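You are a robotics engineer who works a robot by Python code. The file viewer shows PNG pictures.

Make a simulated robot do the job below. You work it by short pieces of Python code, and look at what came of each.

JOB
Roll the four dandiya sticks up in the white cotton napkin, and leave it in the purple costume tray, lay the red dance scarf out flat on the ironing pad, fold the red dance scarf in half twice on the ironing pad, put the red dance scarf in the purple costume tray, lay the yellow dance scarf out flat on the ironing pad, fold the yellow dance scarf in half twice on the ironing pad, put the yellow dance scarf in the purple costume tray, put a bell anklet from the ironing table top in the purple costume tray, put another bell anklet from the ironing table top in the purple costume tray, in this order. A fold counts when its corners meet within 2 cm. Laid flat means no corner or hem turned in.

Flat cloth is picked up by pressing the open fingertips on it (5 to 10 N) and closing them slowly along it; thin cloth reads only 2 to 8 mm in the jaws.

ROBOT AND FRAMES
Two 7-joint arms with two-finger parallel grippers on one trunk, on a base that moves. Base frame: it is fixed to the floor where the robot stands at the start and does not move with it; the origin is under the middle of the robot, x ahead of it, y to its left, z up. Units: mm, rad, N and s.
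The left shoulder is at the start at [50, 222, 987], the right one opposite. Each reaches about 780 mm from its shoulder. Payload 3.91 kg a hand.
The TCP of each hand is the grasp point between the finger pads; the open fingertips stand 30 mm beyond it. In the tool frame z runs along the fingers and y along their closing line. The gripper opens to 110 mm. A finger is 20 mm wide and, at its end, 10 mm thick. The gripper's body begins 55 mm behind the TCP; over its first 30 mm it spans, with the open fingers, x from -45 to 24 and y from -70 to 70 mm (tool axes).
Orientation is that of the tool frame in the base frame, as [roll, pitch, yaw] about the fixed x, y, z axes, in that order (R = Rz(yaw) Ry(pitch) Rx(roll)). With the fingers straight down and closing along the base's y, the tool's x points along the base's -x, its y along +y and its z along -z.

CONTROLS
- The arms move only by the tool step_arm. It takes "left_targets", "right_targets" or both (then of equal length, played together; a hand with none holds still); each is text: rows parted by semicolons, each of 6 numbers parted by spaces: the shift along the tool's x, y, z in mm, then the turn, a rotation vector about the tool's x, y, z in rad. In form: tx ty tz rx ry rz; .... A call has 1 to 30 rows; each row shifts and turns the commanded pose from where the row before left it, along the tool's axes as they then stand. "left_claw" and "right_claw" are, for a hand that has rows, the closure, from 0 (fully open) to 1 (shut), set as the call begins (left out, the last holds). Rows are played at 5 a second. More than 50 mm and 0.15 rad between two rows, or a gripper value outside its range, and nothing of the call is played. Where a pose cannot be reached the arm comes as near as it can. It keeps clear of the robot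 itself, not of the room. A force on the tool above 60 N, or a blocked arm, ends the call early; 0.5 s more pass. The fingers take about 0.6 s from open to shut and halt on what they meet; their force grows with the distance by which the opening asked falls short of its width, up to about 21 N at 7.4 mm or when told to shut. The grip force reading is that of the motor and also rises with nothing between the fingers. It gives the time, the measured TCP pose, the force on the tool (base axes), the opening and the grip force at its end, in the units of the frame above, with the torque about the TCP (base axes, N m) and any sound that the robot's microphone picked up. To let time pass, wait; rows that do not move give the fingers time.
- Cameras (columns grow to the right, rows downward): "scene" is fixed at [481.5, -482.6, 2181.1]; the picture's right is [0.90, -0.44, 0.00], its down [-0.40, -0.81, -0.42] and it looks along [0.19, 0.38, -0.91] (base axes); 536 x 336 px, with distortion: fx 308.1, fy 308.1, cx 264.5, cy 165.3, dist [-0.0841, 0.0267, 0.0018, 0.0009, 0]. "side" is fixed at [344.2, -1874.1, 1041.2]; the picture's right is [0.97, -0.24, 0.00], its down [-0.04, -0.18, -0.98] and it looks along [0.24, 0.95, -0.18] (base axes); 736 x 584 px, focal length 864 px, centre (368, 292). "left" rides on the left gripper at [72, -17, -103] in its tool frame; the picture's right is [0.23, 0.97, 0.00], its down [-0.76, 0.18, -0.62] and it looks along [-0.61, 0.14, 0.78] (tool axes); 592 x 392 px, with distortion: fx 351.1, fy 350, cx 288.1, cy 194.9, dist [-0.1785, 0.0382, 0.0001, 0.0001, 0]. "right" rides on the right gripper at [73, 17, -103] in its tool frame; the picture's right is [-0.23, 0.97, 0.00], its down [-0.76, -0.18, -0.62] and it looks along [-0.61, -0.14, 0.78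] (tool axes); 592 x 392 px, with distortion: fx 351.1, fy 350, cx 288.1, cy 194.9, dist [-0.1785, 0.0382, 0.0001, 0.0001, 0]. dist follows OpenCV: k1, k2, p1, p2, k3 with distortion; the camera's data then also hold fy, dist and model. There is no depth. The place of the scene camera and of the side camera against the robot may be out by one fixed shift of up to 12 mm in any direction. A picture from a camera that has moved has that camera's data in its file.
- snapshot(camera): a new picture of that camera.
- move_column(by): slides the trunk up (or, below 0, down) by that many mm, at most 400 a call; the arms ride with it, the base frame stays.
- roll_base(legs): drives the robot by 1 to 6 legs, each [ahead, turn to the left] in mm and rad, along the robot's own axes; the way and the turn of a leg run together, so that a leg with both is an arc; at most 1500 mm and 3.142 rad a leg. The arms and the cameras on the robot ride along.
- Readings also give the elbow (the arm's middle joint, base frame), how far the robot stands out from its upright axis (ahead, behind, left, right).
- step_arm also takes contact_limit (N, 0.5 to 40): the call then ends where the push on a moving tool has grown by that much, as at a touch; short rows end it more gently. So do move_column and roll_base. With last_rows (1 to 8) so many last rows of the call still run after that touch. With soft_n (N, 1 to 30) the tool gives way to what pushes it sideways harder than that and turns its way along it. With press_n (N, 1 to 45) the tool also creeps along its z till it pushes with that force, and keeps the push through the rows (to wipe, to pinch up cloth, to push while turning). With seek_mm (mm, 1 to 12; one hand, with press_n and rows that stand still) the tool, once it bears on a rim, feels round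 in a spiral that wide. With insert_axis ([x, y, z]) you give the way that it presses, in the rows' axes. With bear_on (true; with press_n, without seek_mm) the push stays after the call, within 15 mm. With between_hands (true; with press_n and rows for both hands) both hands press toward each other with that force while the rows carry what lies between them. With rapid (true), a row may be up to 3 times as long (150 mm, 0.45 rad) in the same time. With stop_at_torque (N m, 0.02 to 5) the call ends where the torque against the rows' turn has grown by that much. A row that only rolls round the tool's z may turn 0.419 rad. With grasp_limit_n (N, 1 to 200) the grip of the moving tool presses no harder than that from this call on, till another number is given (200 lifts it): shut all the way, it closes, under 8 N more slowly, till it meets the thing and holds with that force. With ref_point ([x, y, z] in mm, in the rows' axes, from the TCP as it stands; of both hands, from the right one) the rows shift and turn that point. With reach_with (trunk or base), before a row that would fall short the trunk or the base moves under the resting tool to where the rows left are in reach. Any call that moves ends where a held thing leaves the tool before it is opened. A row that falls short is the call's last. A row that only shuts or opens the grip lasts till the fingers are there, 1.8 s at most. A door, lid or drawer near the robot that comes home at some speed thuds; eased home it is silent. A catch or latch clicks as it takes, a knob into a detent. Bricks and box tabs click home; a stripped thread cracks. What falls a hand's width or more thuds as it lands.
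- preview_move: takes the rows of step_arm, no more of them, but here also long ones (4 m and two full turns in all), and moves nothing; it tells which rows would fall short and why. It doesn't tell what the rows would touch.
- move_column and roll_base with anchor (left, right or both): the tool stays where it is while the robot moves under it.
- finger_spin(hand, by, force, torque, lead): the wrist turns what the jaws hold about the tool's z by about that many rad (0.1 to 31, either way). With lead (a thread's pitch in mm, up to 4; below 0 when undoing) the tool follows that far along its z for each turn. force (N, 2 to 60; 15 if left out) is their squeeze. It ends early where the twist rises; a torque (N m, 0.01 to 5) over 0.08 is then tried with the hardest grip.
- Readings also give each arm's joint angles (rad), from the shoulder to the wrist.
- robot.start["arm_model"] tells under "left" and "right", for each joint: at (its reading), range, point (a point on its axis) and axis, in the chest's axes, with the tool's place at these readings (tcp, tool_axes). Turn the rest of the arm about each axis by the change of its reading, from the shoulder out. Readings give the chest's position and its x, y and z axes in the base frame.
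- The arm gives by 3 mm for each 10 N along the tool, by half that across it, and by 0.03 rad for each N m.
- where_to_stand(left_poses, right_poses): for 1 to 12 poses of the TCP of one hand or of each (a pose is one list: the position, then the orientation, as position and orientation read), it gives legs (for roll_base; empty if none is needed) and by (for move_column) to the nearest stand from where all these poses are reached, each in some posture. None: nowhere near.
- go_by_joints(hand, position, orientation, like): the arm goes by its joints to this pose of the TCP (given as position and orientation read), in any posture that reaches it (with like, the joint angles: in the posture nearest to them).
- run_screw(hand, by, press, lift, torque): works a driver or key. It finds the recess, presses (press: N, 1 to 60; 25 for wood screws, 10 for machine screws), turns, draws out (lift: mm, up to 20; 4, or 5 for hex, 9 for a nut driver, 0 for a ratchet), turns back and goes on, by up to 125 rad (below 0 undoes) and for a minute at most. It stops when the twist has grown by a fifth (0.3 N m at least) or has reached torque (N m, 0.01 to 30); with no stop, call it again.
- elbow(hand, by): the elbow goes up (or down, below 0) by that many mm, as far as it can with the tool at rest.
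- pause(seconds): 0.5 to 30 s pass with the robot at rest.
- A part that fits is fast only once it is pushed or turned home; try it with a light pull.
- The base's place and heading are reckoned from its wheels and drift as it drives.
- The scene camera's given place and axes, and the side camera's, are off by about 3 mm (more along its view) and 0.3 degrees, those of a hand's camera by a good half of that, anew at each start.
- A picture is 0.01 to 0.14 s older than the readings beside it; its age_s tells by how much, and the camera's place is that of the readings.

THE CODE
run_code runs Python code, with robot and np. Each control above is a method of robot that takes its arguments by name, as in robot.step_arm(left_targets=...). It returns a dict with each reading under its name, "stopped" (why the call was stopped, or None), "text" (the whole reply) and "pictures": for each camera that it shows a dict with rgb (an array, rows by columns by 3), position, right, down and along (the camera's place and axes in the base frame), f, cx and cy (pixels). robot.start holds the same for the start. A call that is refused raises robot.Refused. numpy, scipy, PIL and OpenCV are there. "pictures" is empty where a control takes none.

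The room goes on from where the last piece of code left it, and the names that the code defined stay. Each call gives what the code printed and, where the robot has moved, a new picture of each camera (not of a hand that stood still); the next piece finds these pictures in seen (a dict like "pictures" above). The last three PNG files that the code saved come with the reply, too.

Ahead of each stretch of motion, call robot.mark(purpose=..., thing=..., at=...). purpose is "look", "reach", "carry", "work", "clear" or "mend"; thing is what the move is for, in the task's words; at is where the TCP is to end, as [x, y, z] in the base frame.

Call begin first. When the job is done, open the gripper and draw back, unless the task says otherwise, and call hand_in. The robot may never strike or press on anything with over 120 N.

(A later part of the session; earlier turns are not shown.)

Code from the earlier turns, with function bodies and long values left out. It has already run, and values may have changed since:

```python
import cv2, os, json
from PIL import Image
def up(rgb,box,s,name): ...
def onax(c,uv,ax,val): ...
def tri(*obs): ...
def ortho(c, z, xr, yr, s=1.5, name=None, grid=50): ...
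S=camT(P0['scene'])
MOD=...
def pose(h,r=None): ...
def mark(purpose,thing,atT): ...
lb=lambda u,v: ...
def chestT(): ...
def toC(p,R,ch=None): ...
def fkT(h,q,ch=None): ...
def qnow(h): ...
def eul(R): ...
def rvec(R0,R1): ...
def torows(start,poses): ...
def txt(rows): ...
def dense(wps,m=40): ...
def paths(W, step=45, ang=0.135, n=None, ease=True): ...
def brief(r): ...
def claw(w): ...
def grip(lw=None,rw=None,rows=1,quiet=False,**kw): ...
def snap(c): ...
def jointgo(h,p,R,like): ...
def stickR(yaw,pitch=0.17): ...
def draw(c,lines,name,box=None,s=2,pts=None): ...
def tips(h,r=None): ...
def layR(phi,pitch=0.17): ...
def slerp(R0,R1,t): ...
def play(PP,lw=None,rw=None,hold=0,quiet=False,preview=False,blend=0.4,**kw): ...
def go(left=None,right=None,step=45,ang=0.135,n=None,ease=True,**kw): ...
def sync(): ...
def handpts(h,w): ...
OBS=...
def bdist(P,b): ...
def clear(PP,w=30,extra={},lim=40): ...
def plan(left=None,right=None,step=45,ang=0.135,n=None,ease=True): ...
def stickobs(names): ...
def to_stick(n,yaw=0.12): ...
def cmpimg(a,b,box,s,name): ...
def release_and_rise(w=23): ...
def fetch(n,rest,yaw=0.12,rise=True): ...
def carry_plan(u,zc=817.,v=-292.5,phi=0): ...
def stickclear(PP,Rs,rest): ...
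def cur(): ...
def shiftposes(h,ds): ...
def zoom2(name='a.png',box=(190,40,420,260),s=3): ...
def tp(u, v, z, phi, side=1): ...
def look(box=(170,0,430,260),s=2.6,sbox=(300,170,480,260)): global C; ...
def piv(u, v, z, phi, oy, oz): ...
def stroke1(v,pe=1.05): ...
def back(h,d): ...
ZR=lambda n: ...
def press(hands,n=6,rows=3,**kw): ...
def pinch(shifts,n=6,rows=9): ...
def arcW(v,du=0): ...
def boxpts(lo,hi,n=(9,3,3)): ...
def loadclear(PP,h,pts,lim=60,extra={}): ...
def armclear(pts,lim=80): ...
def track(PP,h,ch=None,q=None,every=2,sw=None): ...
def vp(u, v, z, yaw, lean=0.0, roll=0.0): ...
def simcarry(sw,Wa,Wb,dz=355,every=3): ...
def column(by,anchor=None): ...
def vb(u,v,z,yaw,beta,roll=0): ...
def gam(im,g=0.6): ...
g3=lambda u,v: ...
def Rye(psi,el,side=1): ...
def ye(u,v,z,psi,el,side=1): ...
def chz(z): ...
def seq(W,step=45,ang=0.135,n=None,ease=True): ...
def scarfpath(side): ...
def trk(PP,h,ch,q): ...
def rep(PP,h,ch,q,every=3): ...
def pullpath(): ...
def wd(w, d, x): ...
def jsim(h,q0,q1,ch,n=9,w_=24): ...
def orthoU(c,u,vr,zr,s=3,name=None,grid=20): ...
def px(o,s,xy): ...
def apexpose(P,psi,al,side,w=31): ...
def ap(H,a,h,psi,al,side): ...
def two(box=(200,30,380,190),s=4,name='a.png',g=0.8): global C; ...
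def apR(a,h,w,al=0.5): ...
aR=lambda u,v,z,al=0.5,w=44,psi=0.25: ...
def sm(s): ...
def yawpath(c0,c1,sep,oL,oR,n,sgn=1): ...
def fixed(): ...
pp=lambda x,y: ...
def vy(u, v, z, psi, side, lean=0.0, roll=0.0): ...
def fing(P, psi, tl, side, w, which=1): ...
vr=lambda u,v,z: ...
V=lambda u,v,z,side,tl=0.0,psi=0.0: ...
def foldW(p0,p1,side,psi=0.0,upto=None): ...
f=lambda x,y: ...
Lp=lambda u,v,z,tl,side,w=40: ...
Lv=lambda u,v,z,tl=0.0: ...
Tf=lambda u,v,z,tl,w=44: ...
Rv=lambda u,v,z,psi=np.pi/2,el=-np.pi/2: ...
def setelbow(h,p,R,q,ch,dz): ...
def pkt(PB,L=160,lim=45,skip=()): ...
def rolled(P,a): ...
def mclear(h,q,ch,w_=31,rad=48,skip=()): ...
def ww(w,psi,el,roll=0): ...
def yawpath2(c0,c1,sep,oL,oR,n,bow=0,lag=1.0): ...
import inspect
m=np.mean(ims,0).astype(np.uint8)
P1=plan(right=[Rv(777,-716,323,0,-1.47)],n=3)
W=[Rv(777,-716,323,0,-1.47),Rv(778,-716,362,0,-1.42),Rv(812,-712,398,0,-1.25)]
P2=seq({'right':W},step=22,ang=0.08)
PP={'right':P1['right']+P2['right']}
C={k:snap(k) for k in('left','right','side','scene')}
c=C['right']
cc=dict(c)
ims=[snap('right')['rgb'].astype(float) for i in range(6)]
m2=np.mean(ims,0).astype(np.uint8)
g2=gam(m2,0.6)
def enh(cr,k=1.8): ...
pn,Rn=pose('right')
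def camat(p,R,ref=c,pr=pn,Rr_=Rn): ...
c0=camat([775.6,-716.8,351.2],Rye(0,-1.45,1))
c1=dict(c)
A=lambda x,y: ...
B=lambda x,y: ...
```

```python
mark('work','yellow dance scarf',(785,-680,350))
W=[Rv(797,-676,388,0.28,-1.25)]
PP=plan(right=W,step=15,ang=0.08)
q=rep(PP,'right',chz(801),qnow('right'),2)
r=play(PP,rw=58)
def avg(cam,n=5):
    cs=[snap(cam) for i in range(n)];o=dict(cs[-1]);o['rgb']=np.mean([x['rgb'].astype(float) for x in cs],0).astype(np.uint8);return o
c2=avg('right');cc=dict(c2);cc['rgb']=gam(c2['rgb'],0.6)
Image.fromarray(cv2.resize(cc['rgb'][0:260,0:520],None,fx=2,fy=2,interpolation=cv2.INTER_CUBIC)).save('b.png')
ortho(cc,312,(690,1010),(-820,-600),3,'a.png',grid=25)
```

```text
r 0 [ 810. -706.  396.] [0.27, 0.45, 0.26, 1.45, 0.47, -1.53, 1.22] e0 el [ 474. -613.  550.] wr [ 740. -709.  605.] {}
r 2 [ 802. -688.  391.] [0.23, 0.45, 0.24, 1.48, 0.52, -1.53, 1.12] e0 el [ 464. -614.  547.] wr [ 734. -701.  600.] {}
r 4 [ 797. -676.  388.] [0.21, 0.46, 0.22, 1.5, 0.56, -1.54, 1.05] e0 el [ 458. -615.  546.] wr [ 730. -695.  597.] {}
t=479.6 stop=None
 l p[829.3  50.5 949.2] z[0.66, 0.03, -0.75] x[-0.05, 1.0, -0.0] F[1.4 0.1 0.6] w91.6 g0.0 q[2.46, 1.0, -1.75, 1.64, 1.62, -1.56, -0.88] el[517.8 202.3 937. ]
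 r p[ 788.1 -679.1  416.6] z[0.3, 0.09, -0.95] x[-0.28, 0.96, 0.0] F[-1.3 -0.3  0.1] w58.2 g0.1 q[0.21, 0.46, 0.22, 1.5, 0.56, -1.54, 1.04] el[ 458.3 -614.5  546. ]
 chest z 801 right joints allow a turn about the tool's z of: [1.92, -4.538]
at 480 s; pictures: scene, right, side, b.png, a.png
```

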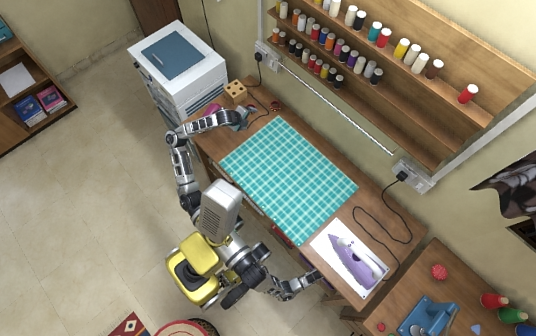

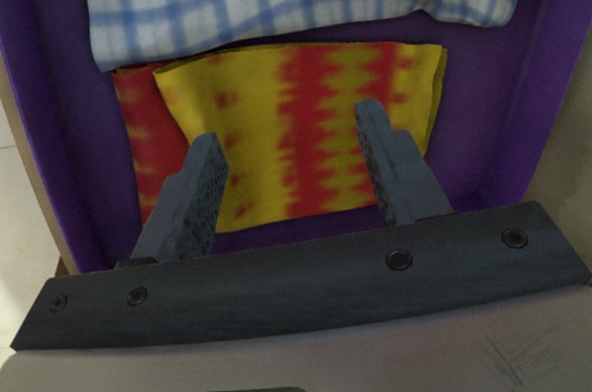

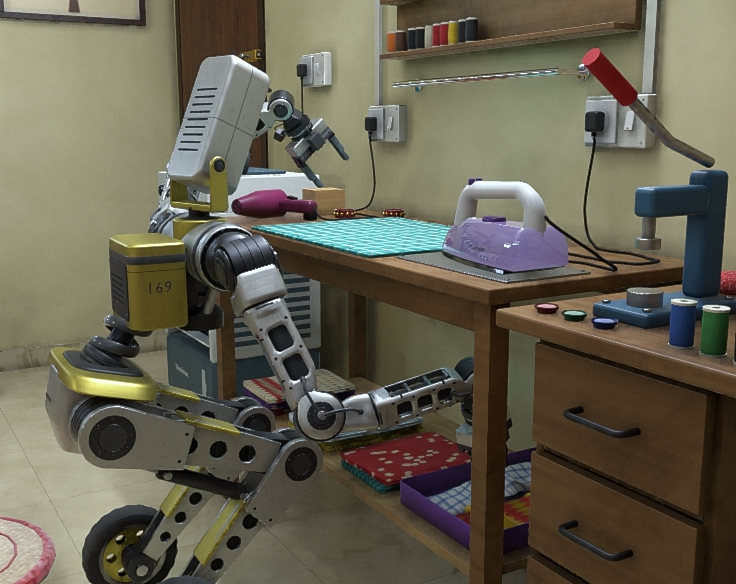

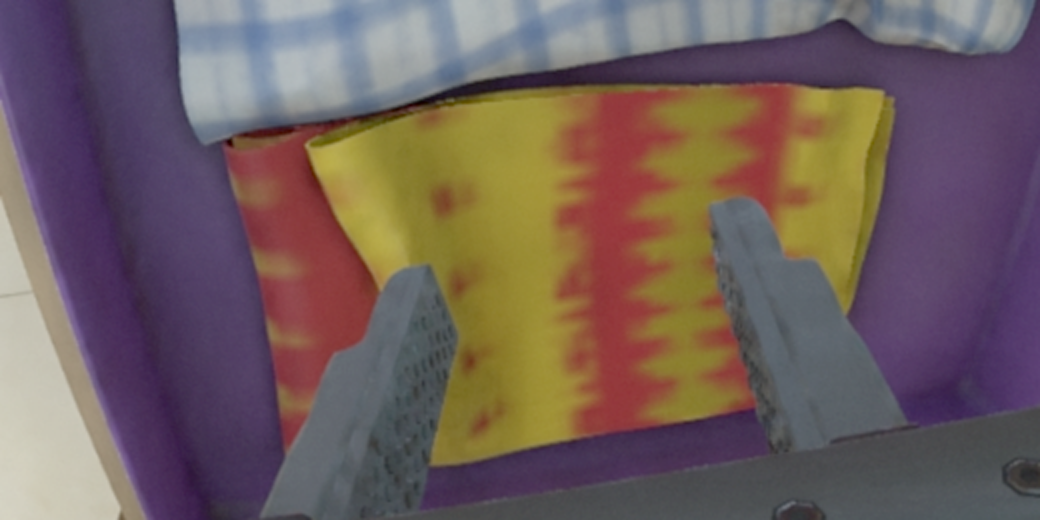

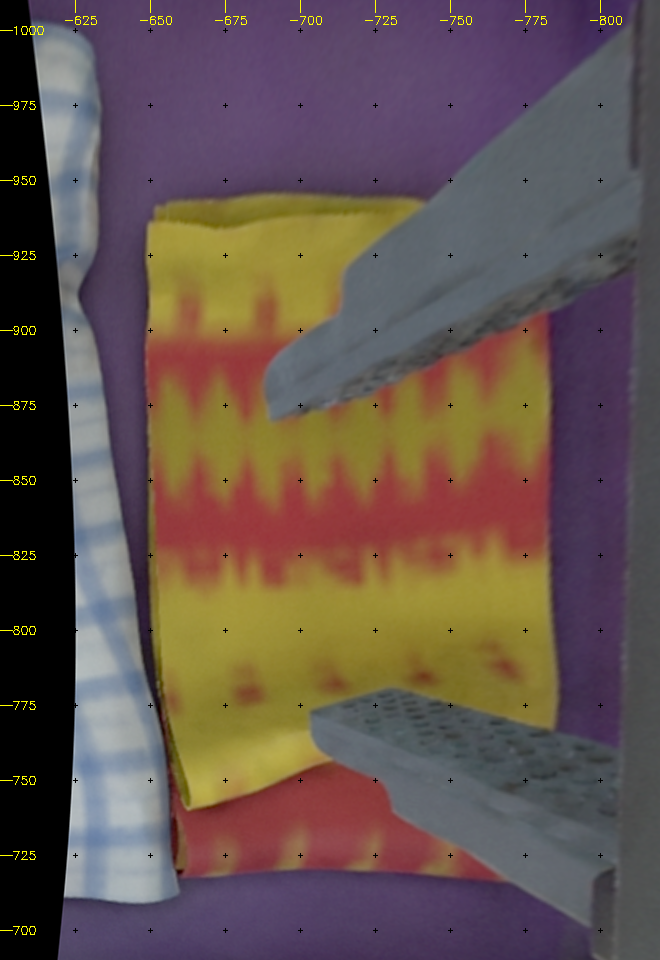

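```python
g3=cc['rgb']
Image.fromarray(cv2.resize(enh(g3[25:115,380:470],1.6),None,fx=10,fy=10,interpolation=cv2.INTER_CUBIC)).save('a.png')
Image.fromarray(cv2.resize(enh(g3[30:170,100:280],1.4),None,fx=5,fy=5,interpolation=cv2.INTER_CUBIC)).save('b.png')
B2=lambda x,y:(60+x/5-0.4,y/5-0.4)
for nm,a,b in[('foldL',B2(198,236),(153.5,72)),('dot1',B2(590,283),(222,100)),('dot2',B2(697,483),(229,143)),('dot4',B2(868,828),(240,211)),('dot0',B2(495,85),(214,60)),('redL',B2(28,298),(112,72.5))]:
    print(nm,tri((c1,a),(c2,b)))
```

```text
foldL (array([ 741.2, -660.5,  321.8]), [0.3, 0.3])
dot1 (array([ 778.4, -681.5,  316.4]), [0.2, 0.2])
dot2 (array([ 781.2, -708. ,  320. ]), [0.5, 0.5])
dot4 (array([ 785.6, -760.1,  322.4]), [0.2, 0.2])
dot0 (array([ 775.9, -658.3,  310.4]), [0.3, 0.3])
redL (array([ 717.8, -660.9,  310.6]), [0.1, 0.1])
at 480 s; pictures: a.png, b.png
```

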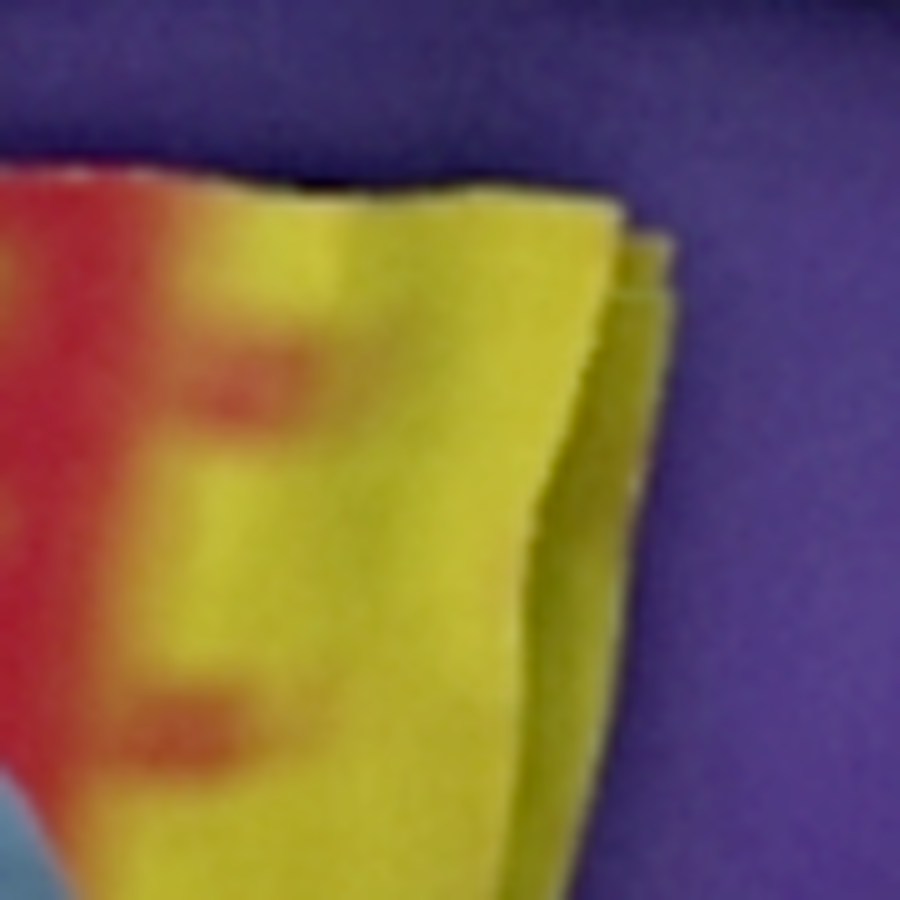

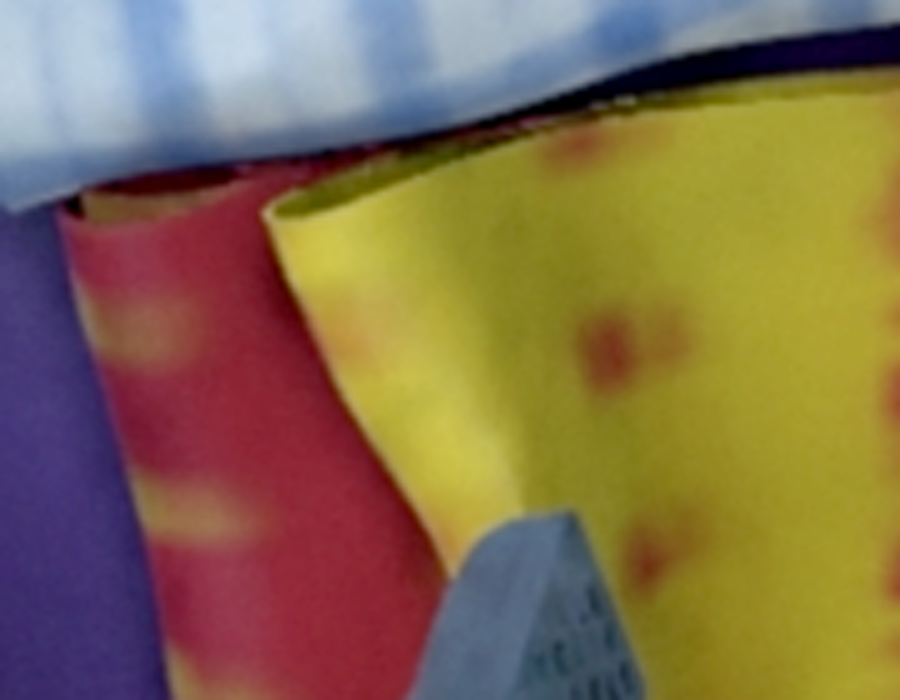

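```python
mark('work','yellow dance scarf',(785,-692,354))
W=[Rv(794,-690,358,0.15,-1.25),Rv(796,-692,340,0.12,-1.25),Rv(796,-692,328,0.12,-1.25)]
PP=plan(right=W,step=12,ang=0.06)
r=play(PP,rw=58)
print([t.round() for t in tips('right')])
r=press(['right'],5,3);brief(r)
print([t.round() for t in tips('right')])
c3=avg('right',3);cc=dict(c3);cc['rgb']=gam(c3['rgb'],0.6)
Image.fromarray(cc['rgb']).save('b.png')
```

```text
t=481.5 stop=None
 l p[829.3  50.6 949.2] z[0.66, 0.03, -0.75] x[-0.05, 1.0, -0.0] F[1.3 0.  0.7] w91.6 g0.1 q[2.46, 1.0, -1.75, 1.64, 1.62, -1.56, -0.88] el[517.8 202.3 937. ]
 r p[ 786.9 -693.8  356.7] z[0.32, 0.04, -0.95] x[-0.12, 0.99, 0.0] F[-1.3 -0.5  1.9] w58.2 g0.0 q[0.2, 0.4, 0.24, 1.33, 0.48, -1.34, 1.1] el[ 456.6 -599.4  537.9]
 chest z 801 right joints allow a turn about the tool's z of: [1.745, -4.538]
[array([ 770., -706.,  319.]), array([ 825., -699.,  338.]), array([ 768., -686.,  319.]), array([ 823., -679.,  338.])]
t=482.2 stop=None
 l p[829.3  50.6 949.2] z[0.66, 0.03, -0.75] x[-0.05, 1.0, -0.0] F[ 1.4 -0.1  0.8] w91.6 g0.0 q[2.46, 1.0, -1.75, 1.64, 1.62, -1.56, -0.88] el[517.8 202.3 937. ]
 r p[ 787.7 -693.1  355.4] z[0.31, 0.04, -0.95] x[-0.12, 0.99, 0.0] F[-1.2 -0.9  2.3] w58.2 g0.1 q[0.2, 0.4, 0.24, 1.33, 0.47, -1.34, 1.1] el[ 457.5 -599.6  538. ]
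 chest z 801 right joints allow a turn about the tool's z of: [1.745, -4.538]
[array([ 771., -705.,  318.]), array([ 826., -699.,  336.]), array([ 769., -685.,  318.]), array([ 823., -679.,  336.])]
at 482 s; pictures: scene, right, side, b.png
```

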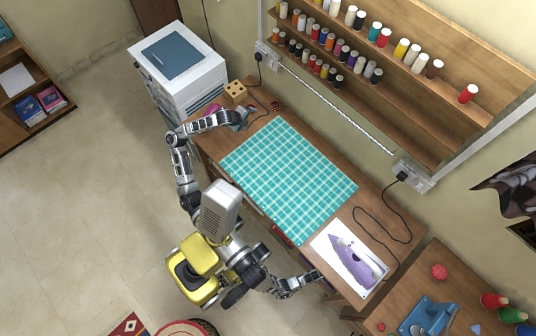

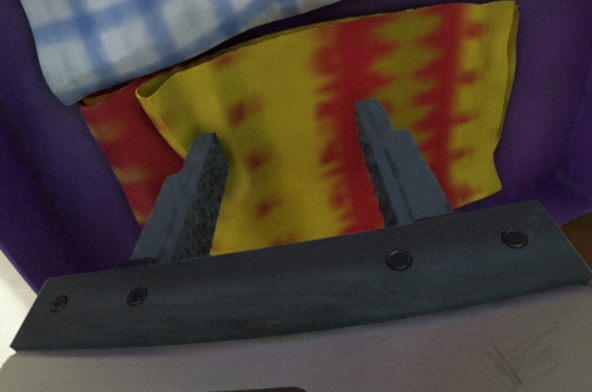

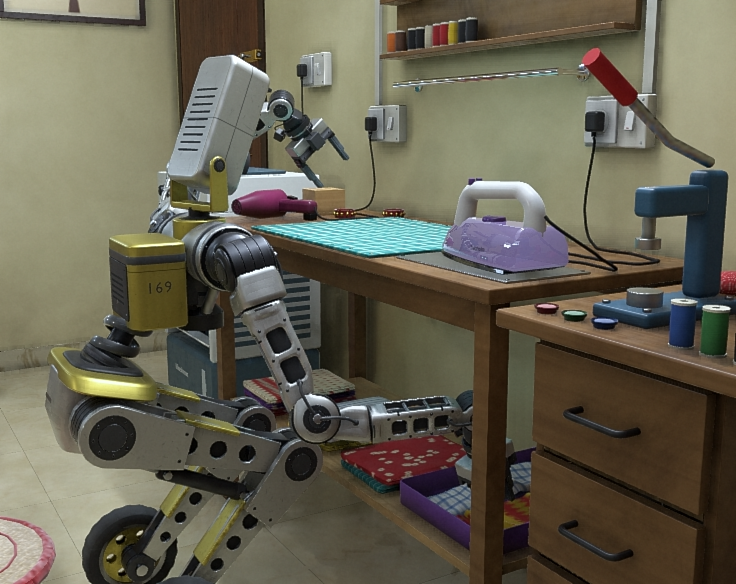

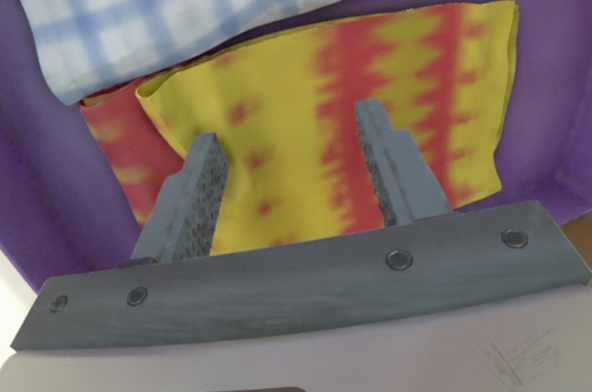

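```python
mark('clear','yellow dance scarf',(705,-668,440))
W=[Rv(786,-692,372,0.12,-1.2),Rv(725,-668,415,0.12,-0.95)]
PP=plan(right=W,step=25,ang=0.09)
r=play(PP,rw=58)
c4=avg('right',5);cc=dict(c4);cc['rgb']=gam(c4['rgb'],0.6)
Image.fromarray(cv2.resize(cc['rgb'][0:300,40:592],None,fx=2,fy=2,interpolation=cv2.INTER_CUBIC)).save('b.png')
ortho(cc,312,(670,1040),(-820,-520),2.6,'a.png',grid=25)
Image.fromarray(gam(avg('left',3)['rgb'],0.8)).save('c.png')
```

```text
t=484.1 stop=None
 l p[829.3  50.5 949.2] z[0.66, 0.03, -0.75] x[-0.05, 1.0, -0.0] F[1.4 0.  0.6] w91.6 g0.1 q[2.46, 1.0, -1.75, 1.64, 1.62, -1.56, -0.88] el[517.8 202.3 938. ]
 r p[ 708.2 -670.5  438.8] z[0.58, 0.07, -0.81] x[-0.12, 0.99, -0.0] F[-0.6  0.5  0.8] w58.2 g0.0 q[-0.22, 0.3, 0.52, 1.96, 0.67, -1.33, 1.08] el[ 341.2 -573.5  522. ]
 chest z 801 right joints allow a turn about the tool's z of: [0.873, -5.411]
at 484 s; pictures: scene, right, side, b.png, a.png, c.png
```

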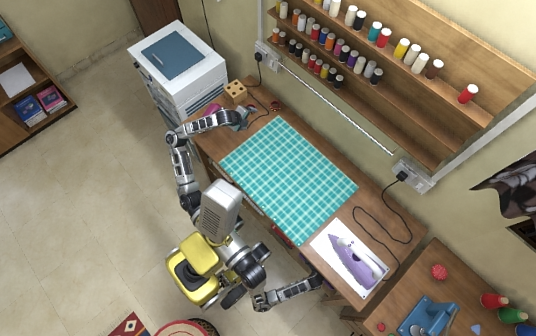

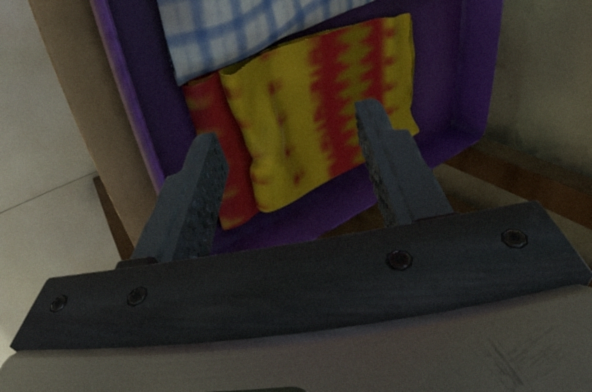

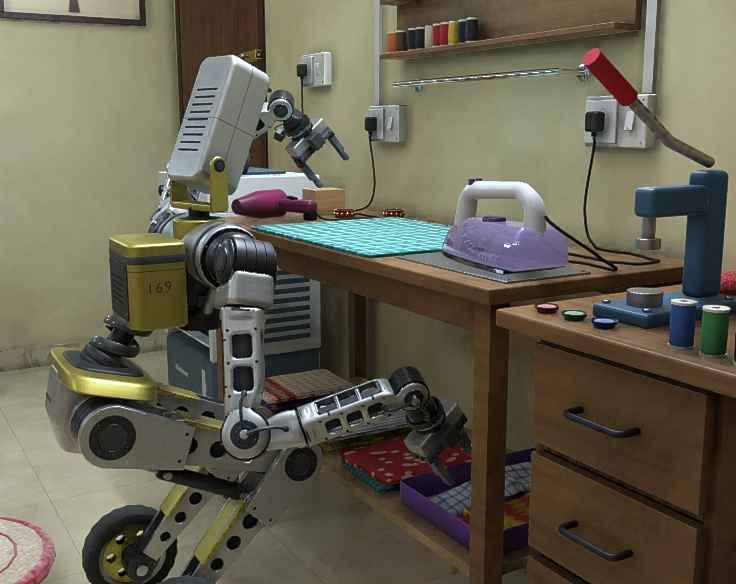

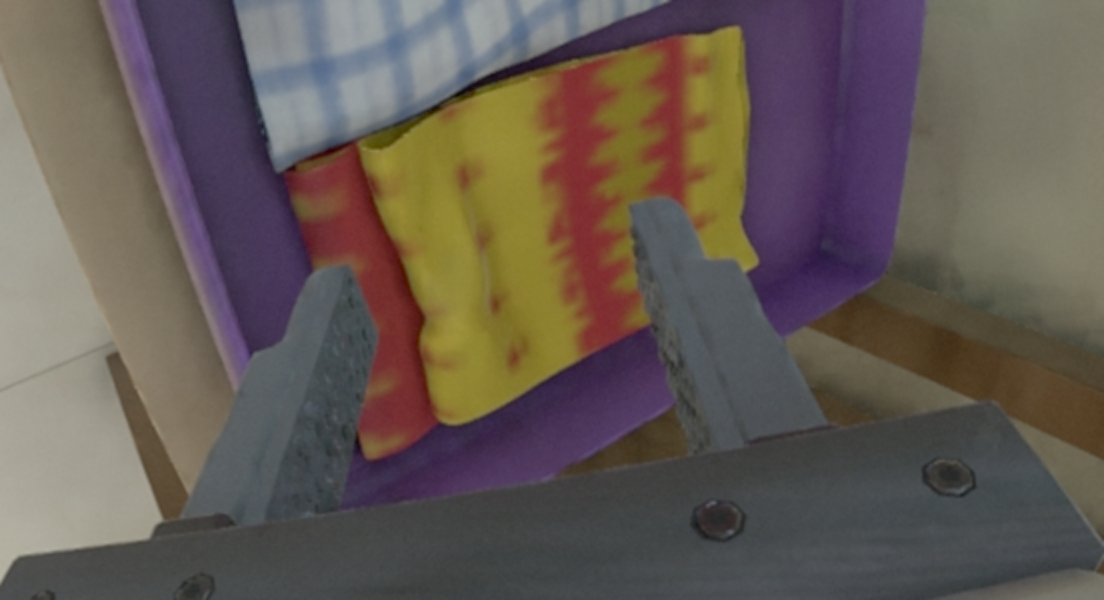

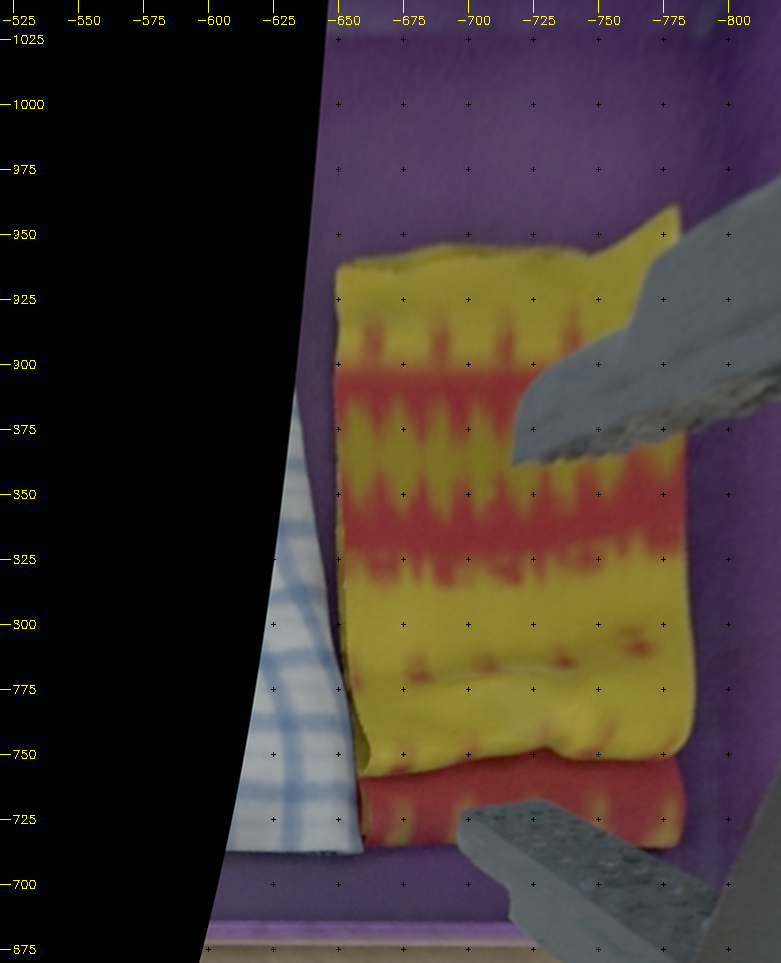

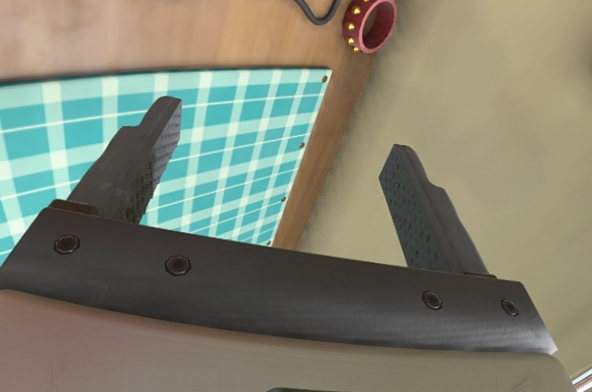

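```python
ims=[]
for cam,(x,y) in[(c0,(560,140)),(c1,(415,100)),(c3,(485,180)),(c4,(405,122))]:
    x0=min(x-35,592-70);ims.append(cv2.resize(enh(gam(cam['rgb'],0.55)[y-35:y+35,x0:x0+70],1.5),None,fx=7,fy=7,interpolation=cv2.INTER_CUBIC));print(x0,y-35)
Image.fromarray(np.vstack([np.hstack(ims[:2]),np.hstack(ims[2:])])).save('a.png')
print(tri((c0,A(598,605)),(c1,B(650,740)),(c3,(500.5,190)),(c4,(419,132))))
```

```text
522 105
380 65
450 145
370 87
(array([ 942.8, -769.4,  325.3]), [1.5, 0.3, 0.6, 1.0])
at 484 s; pictures: a.png
```

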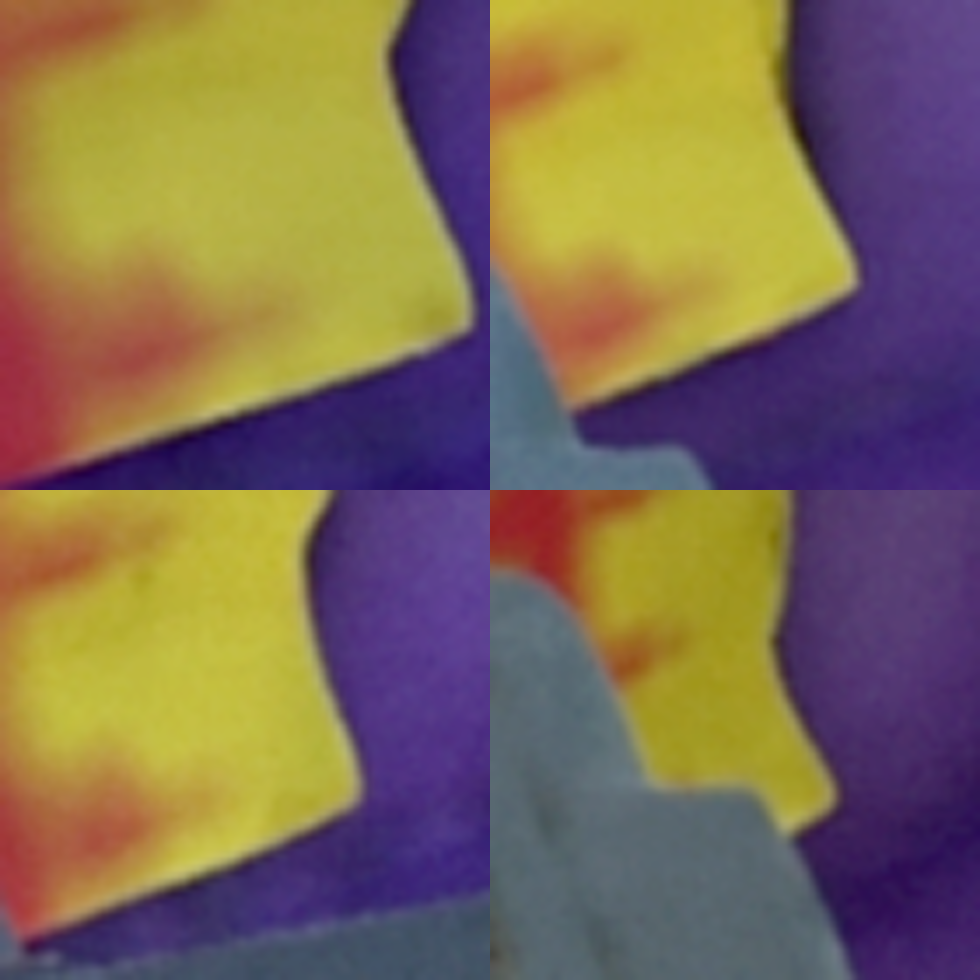

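```python
cl=avg('left',6);sd=avg('side',4);sc=avg('scene',4)
up(gam(cl['rgb'],0.75),(325,0,415,70),10,'a.png')
up(gam(sd['rgb'],0.7),(300,185,420,235),8,'b.png')
cc=dict(sc);cc['rgb']=gam(sc['rgb'],0.8)
ortho(cc,805,(600,1120),(-100,380),1.8,'c.png',grid=50)
print(cl['position'],OBS)
```

```text
[ 745.8  118.9 1014.8] {'table': ((605, -890, 768), (1110, 355, 808)), 'dryer': ((650, 205, 800), (830, 310, 880)), 'dryerh': ((780, 115, 800), (860, 240, 862)), 'block': ((890, 235, 800), (990, 335, 872)), 'wall': ((1108, -1500, 0), (1300, 800, 2000)), 'wshelf': ((1030, -720, 1218), (1110, 160, 1900)), 'iron': ((680, -865, 800), (802, -660, 895)), 'ironh': ((715, -860, 800), (760, -615, 950)), 'cooler': ((620, 400, 0), (1080, 800, 950)), 'rail': ((1034, -550, 1146), (1110, 85, 1166)), 'socket': ((1060, 85, 1005), (1110, 250, 1105)), 'socketR': ((1060, -735, 1005), (1110, -570, 1105)), 'legR': ((620, -870, 0), (672, -815, 800)), 'shelf': ((635, -860, 275), (1080, 330, 300)), 'desk': ((575, -1800, 0), (1110, -915, 780)), 'tray': ((677, -803, 300), (1042, -520, 347)), 'pile': ((660, -490, 300), (940, 290, 365)), 'apron': ((634, -860, 719), (660, 335, 770)), 'base': ((54, -546, 0), (636, 36, 432)), 'ironh2': ((715, -845, 940), (760, -645, 990)), 'ironn': ((700, -660, 800), (780, -577, 875))}
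at 484 s; pictures: a.png, b.png, c.png
```

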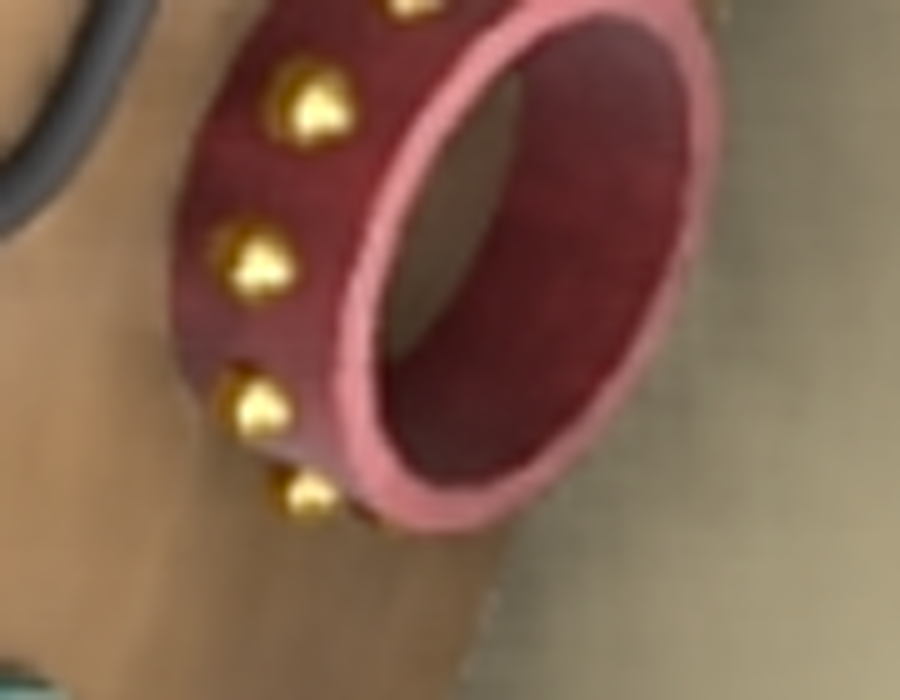

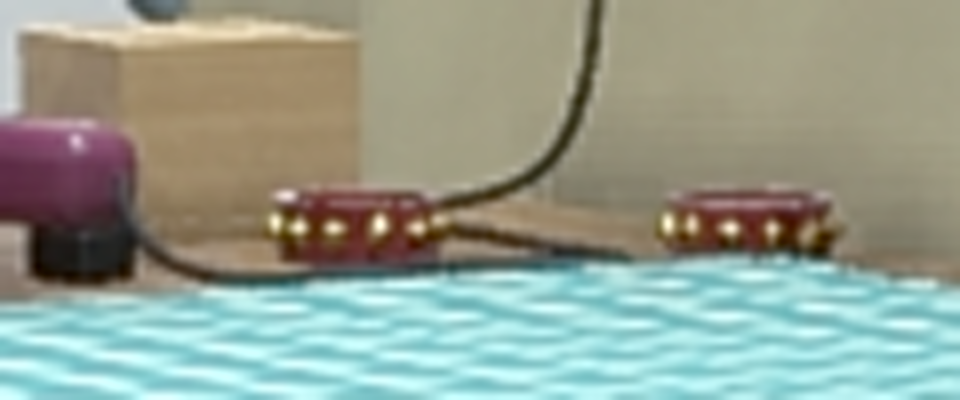

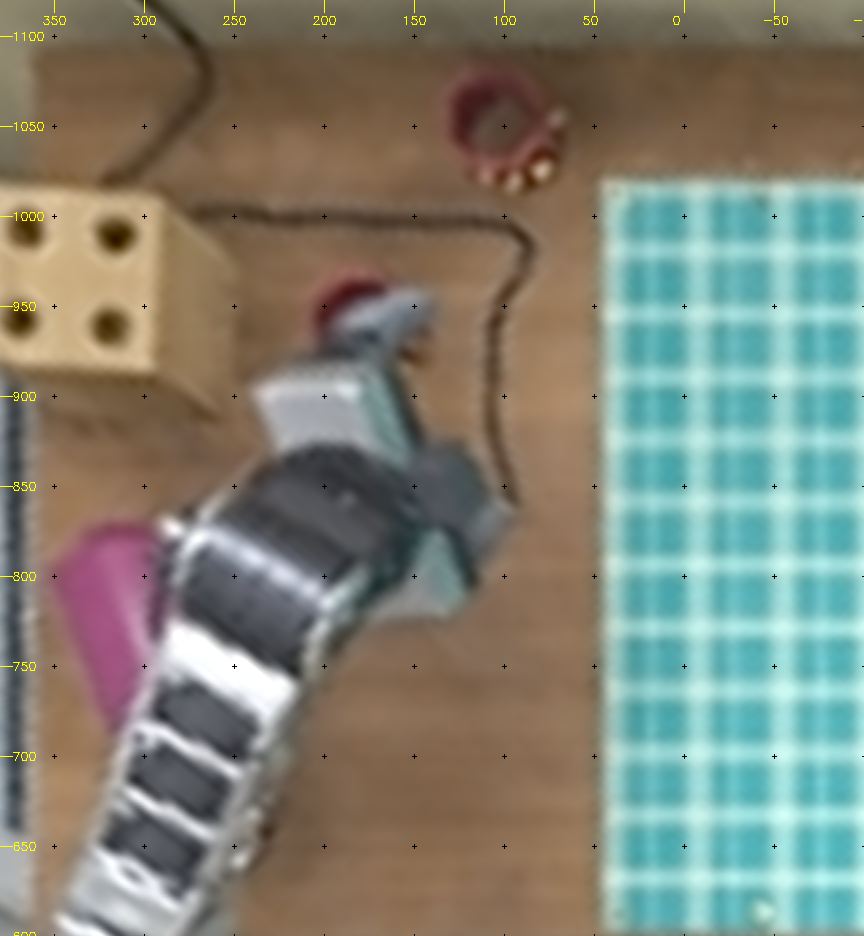

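```python
from scipy.spatial import cKDTree
def boxpts(lo,hi,s=6):
    g=[np.linspace(a,b,max(2,int(abs(b-a)/s)+1)) for a,b in zip(lo,hi)]
    P=np.stack(np.meshgrid(*g,indexing='ij'),-1).reshape(-1,3);lo=np.array(lo);hi=np.array(hi)
    return P[(np.isclose(P,lo)|np.isclose(P,hi)).any(1)]
def handD(h,w):
    P=[]
    for s in(-1,1):
        for (y0,y1,z0,z1) in((0,10,10,30),(0,17,-30,10),(0,22,-55,-30)):
            a,b=sorted((s*(w/2+y0),s*(w/2+y1)));P.append(boxpts((-10,a,z0),(10,b,z1),4))
    P.append(boxpts((-24,-66,-108),(24,66,-55)));P.append(boxpts((-45,-22,-105),(-24,22,-55)))
    for z in np.arange(-235,-105,8):P.append(np.array([[45*np.cos(a),45*np.sin(a),z] for a in np.arange(24)*np.pi/12]))
    cy=-17 if h=='left' else 17
    P.append(boxpts((55,cy-22,-124),(96,cy+22,-84)))
    return np.vstack(P)
def Rh(psi,el,up=1):
    z=np.array([np.cos(el)*np.cos(psi),np.cos(el)*np.sin(psi),np.sin(el)]);x=up*np.array([-np.sin(el)*np.cos(psi),-np.sin(el)*np.sin(psi),np.cos(el)])
    return np.stack([x,np.cross(z,x),z],1)
def Hh(u,v,z,psi,el,up=1):
    R=Rh(psi,el,up);return (np.array([u,v,z],float)-30*R[:,2],R)
def wallgrip(cen,psi,el,side=1,rad=25,depth=-4,up=1):
    # finger axis crosses the ring's mid plane on the radius at right angles to the azimuth
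    R=Rh(psi,el,up);n=side*np.array([-np.sin(psi),np.cos(psi),0]);t=np.array(cen,float)+n*rad+R[:,2]*(-depth/np.sin(-el))
    return (t-30*R[:,2],R)
def outgrip(cen,psi,el,beyond=8,dz=2,up=1):
    R=Rh(psi,el,up);t=np.array(cen,float)+[0,0,dz]+R[:,2]*beyond
    return (t-30*R[:,2],R)
def gap(PL,wl,PR,wr):
    a=handD('left',wl)@PL[1].T+PL[0];b=handD('right',wr)@PR[1].T+PR[0]
    d,i=cKDTree(a).query(b);k=d.argmin();return round(d[k]),handD('left',wl)[i[k]].round().tolist(),handD('right',wr)[k].round().tolist()
for eL in(1.0,1.3):
  for eR in(0.45,0.6,0.75):
    for dpsi in(-0.4,0,0.4):
        print(eL,eR,dpsi,gap(wallgrip((0,0,0),dpsi,-eL),14,outgrip((0,0,0),np.pi/2,-eR),84))
```

```text
1.0 0.45 -0.4 (22, [-10.0, 24.0, -6.0], [10.0, -42.0, 22.0])
1.0 0.45 0 (18, [-10.0, 24.0, -10.0], [10.0, -42.0, 14.0])
1.0 0.45 0.4 (2, [-24.0, 66.0, -62.0], [24.0, -48.0, -62.0])
1.0 0.6 -0.4 (22, [-10.0, 24.0, -6.0], [10.0, -42.0, 22.0])
1.0 0.6 0 (9, [-6.0, 66.0, -55.0], [24.0, -48.0, -55.0])
1.0 0.6 0.4 (1, [-12.0, 60.0, -55.0], [18.0, -36.0, -55.0])
1.0 0.75 -0.4 (14, [24.0, 66.0, -55.0], [24.0, -36.0, -55.0])
1.0 0.75 0 (1, [-12.0, 66.0, -68.0], [24.0, -60.0, -55.0])
1.0 0.75 0.4 (1, [-24.0, 54.0, -62.0], [6.0, -51.0, -55.0])
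1.3 0.45 -0.4 (26, [10.0, -7.0, 26.0], [10.0, 42.0, 30.0])
1.3 0.45 0 (15, [24.0, 66.0, -108.0], [96.0, -5.0, -84.0])
1.3 0.45 0.4 (7, [12.0, 66.0, -108.0], [96.0, -5.0, -84.0])
1.3 0.6 -0.4 (22, [24.0, 66.0, -95.0], [82.0, -5.0, -84.0])
1.3 0.6 0 (6, [24.0, 66.0, -95.0], [76.0, -5.0, -84.0])
1.3 0.6 0.4 (1, [24.0, 60.0, -108.0], [89.0, 1.0, -84.0])
1.3 0.75 -0.4 (10, [32.0, 32.0, -115.0], [96.0, -5.0, -84.0])
1.3 0.75 0 (3, [-24.0, 66.0, -55.0], [24.0, -42.0, -55.0])
1.3 0.75 0.4 (1, [-18.0, 66.0, -68.0], [24.0, -24.0, -75.0])
at 484 s; pictures: none, as the robot has not moved
```

```python
for eL in(0.95,1.05):
  for eR in(0.65,0.75,0.85):
    print(eL,eR,[(dpsi,gap(wallgrip((0,0,0),dpsi,-eL),14,outgrip((0,0,0),np.pi/2,-eR),84)[0],gap(wallgrip((0,0,0),dpsi,-eL),14,outgrip((0,0,0),np.pi/2,-eR),56)[0]) for dpsi in(-0.4,-0.55,-0.7)])
print(MOD['right']['rng'].T, MOD['left']['rng'].T)
def both(PP,ch,qs,every=2):
    return {h:rep({h:PP[h]},h,ch,qs[h],every) for h in PP}
# right: out of the tray, rolling to camera-up
W1=[Hh(640,-690,465,0.15,-0.8),Hh(560,-705,560,0.25,-0.65)]
W1[0]=rolled(Rv(640,-690,465,0.15,-0.8),0)
print(np.round(rvec(Rv(0,0,0,0.25,-0.65)[1],Rh(0.25,-0.65)),2))
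```

```text
0.95 0.65 [(-0.4, 21, 10), (-0.55, 19, 9), (-0.7, 14, 6)]
0.95 0.75 [(-0.4, 15, 10), (-0.55, 18, 9), (-0.7, 13, 5)]
0.95 0.85 [(-0.4, 7, 7), (-0.55, 8, 8), (-0.7, 4, 4)]
1.05 0.65 [(-0.4, 22, 11), (-0.55, 19, 9), (-0.7, 14, 6)]
1.05 0.75 [(-0.4, 14, 11), (-0.55, 14, 9), (-0.7, 9, 6)]
1.05 0.85 [(-0.4, 6, 6), (-0.55, 3, 3), (-0.7, 2, 2)]
[[-1.2 -0.4 -2.6  0.  -2.9 -2.  -3. ]
 [ 3.   2.6  2.6  2.5  2.9  2.   3. ]] [[-1.2 -0.4 -2.6  0.  -2.9 -2.  -3. ]
 [ 3.   2.6  2.6  2.5  2.9  2.   3. ]]
[-0.  -0.   1.6]
at 484 s; pictures: none, as the robot has not moved
```

```python
CH=890
qr=qnow('right');ql=qnow('left')
PA=plan(right=[rolled(Rv(630,-690,470,0.15,-0.8),0.5),rolled(Rv(555,-705,545,0.25,-0.68),1.2)])
qa=rep(PA,'right',chz(801),qr,2)
pa,Ra=PA['right'][-1];st=(pa+[0,0,CH-801],Ra)
HC=np.array([700,-385,872.]);psR=1.15
W=[st,Hh(535,-690,760,0.45,-0.55),Hh(550,-625,862,0.75,-0.5),Hh(625,-520,905,1.05,-0.55),outgrip(HC-70*Rh(psR,-0.65)[:,2],psR,-0.65),outgrip(HC,psR,-0.65)]
PBb=seq({'right':W})
qb=rep(PBb,'right',chz(CH),qa,1)
clear(PBb,84)
```

```text
r 0 [ 710. -672.  424.] [-0.26, 0.27, 0.59, 2.0, 0.72, -1.35, 1.12] e0 el [ 329. -567.  522.] wr [ 579. -689.  600.] {'base': 38}
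r 2 [ 661. -683.  452.] [-0.36, 0.18, 0.8, 2.12, 0.88, -1.41, 1.22] e0 el [ 297. -544.  525.] wr [ 518. -705.  617.] {'base': 38}
r 4 [ 620. -692.  480.] [-0.41, 0.12, 0.99, 2.2, 1.06, -1.49, 1.36] e0 el [ 278. -528.  528.] wr [ 467. -718.  636.] {'base': 41}
r 6 [ 590. -698.  509.] [-0.42, 0.12, 1.16, 2.22, 1.21, -1.61, 1.58] e0 el [ 273. -529.  530.] wr [ 432. -733.  658.] {'base': 43}
r 8 [ 561. -704.  539.] [-0.43, 0.13, 1.32, 2.23, 1.37, -1.71, 1.81] e0 el [ 267. -532.  533.] wr [ 396. -745.  679.] {'base': 46}
r 9 [ 555. -705.  545.] [-0.44, 0.13, 1.35, 2.23, 1.41, -1.73, 1.86] e0 el [ 266. -533.  534.] wr [ 389. -747.  683.] {'base': 47}
r 0 [ 551. -702.  662.] [-0.43, 0.19, 1.4, 2.24, 1.51, -1.79, 1.99] e0 el [ 266. -551.  627.] wr [ 384. -753.  796.] {}
r 1 [ 544. -696.  705.] [-0.43, 0.29, 1.49, 2.24, 1.67, -1.86, 2.2] e0 el [ 268. -579.  636.] wr [ 376. -762.  832.] {}
r 2 [ 537. -691.  748.] [-0.44, 0.39, 1.57, 2.23, 1.83, -1.91, 2.41] e0 el [ 270. -607.  648.] wr [ 368. -770.  866.] {}
r 3 [ 539. -673.  787.] [-0.44, 0.5, 1.6, 2.24, 1.98, -1.91, 2.56] e0 el [ 276. -636.  663.] wr [ 376. -768.  899.] {}
r 4 [ 545. -649.  824.] [-0.43, 0.63, 1.6, 2.25, 2.11, -1.9, 2.66] e0 el [ 286. -666.  682.] wr [ 391. -763.  933.] {}
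r 5 [ 550. -626.  861.] [-0.42, 0.76, 1.59, 2.24, 2.23, -1.85, 2.75] e0 el [ 300. -696.  706.] wr [ 408. -757.  966.] {}
r 6 [ 573. -593.  875.] [-0.4, 0.87, 1.48, 2.28, 2.25, -1.74, 2.79] e0 el [ 313. -717.  727.] wr [ 445. -736.  983.] {}
r 7 [ 596. -560.  888.] [-0.39, 1.01, 1.36, 2.3, 2.27, -1.62, 2.81] e0 el [ 330. -738.  756.] wr [ 483. -713. 1000.] {}
r 8 [ 619. -528.  902.] [-0.38, 1.17, 1.23, 2.28, 2.29, -1.48, 2.8] e0 el [ 349. -758.  795.] wr [ 522. -689. 1016.] {}
r 9 [ 642. -493.  907.] [-0.38, 1.34, 1.13, 2.28, 2.29, -1.33, 2.8] e0 el [ 369. -771.  840.] wr [ 555. -655. 1028.] {}
r 10 [ 663. -457.  910.] [-0.4, 1.54, 1.04, 2.27, 2.31, -1.17, 2.8] e0 el [ 391. -776.  892.] wr [ 585. -618. 1037.] {}
r 11 [ 683. -423.  905.] [-0.45, 1.72, 0.99, 2.25, 2.33, -1.01, 2.78] e0 el [ 416. -770.  940.] wr [ 612. -582. 1038.] {}
r 12 [ 697. -392.  879.] [-0.52, 1.83, 0.94, 2.29, 2.27, -0.83, 2.81] e0 el [ 435. -763.  963.] wr [ 625. -551. 1013.] {}
r 13 [ 703. -379.  869.] [-0.56, 1.88, 0.92, 2.3, 2.25, -0.75, 2.82] e0 el [ 446. -758.  973.] wr [ 631. -539. 1002.] {}
right 14 rows, near: {'table': (37, 4)}
at 484 s; pictures: none, as the robot has not moved
```

```python
s0=dict(S);s0['rgb']=gam(S['rgb'],0.8)
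# use the present (corrected) scene camera place for the first picture
print(sc['position'],S['position'])
i1=ortho(s0,811,(620,1120),(0,400),1.6,None,grid=50);i2=ortho(s0,860,(620,1120),(0,400),1.6,None,grid=50)
Image.fromarray(np.hstack([i1,i2])).save('a.png')
up(gam(sd['rgb'],0.7),(220,170,420,240),6,'b.png')
for nm,xy,v in[('handle end top',(100,125),130),('a1 L',(275,225),161),('a1 R',(445,225),161),('a1 top',(360,190),161),('a2 L',(660,225),88),('a2 R',(840,225),88),('block',(125,45),235),('block2',(360,40),235)]:
    print(nm,onax(sd,px((300,185),8,xy),1,v).round())
```

```text
[ 324.6 -599.5 2181.1] [ 324.6 -599.5 2181.1]
handle end top [823. 130. 860.]
a1 L [904. 161. 821.]
a1 R [970. 161. 817.]
a1 top [937. 161. 831.]
a2 L [1012.   88.  821.]
a2 R [1084.   88.  818.]
block [886. 235. 877.]
block2 [979. 235. 876.]
at 484 s; pictures: a.png, b.png
```

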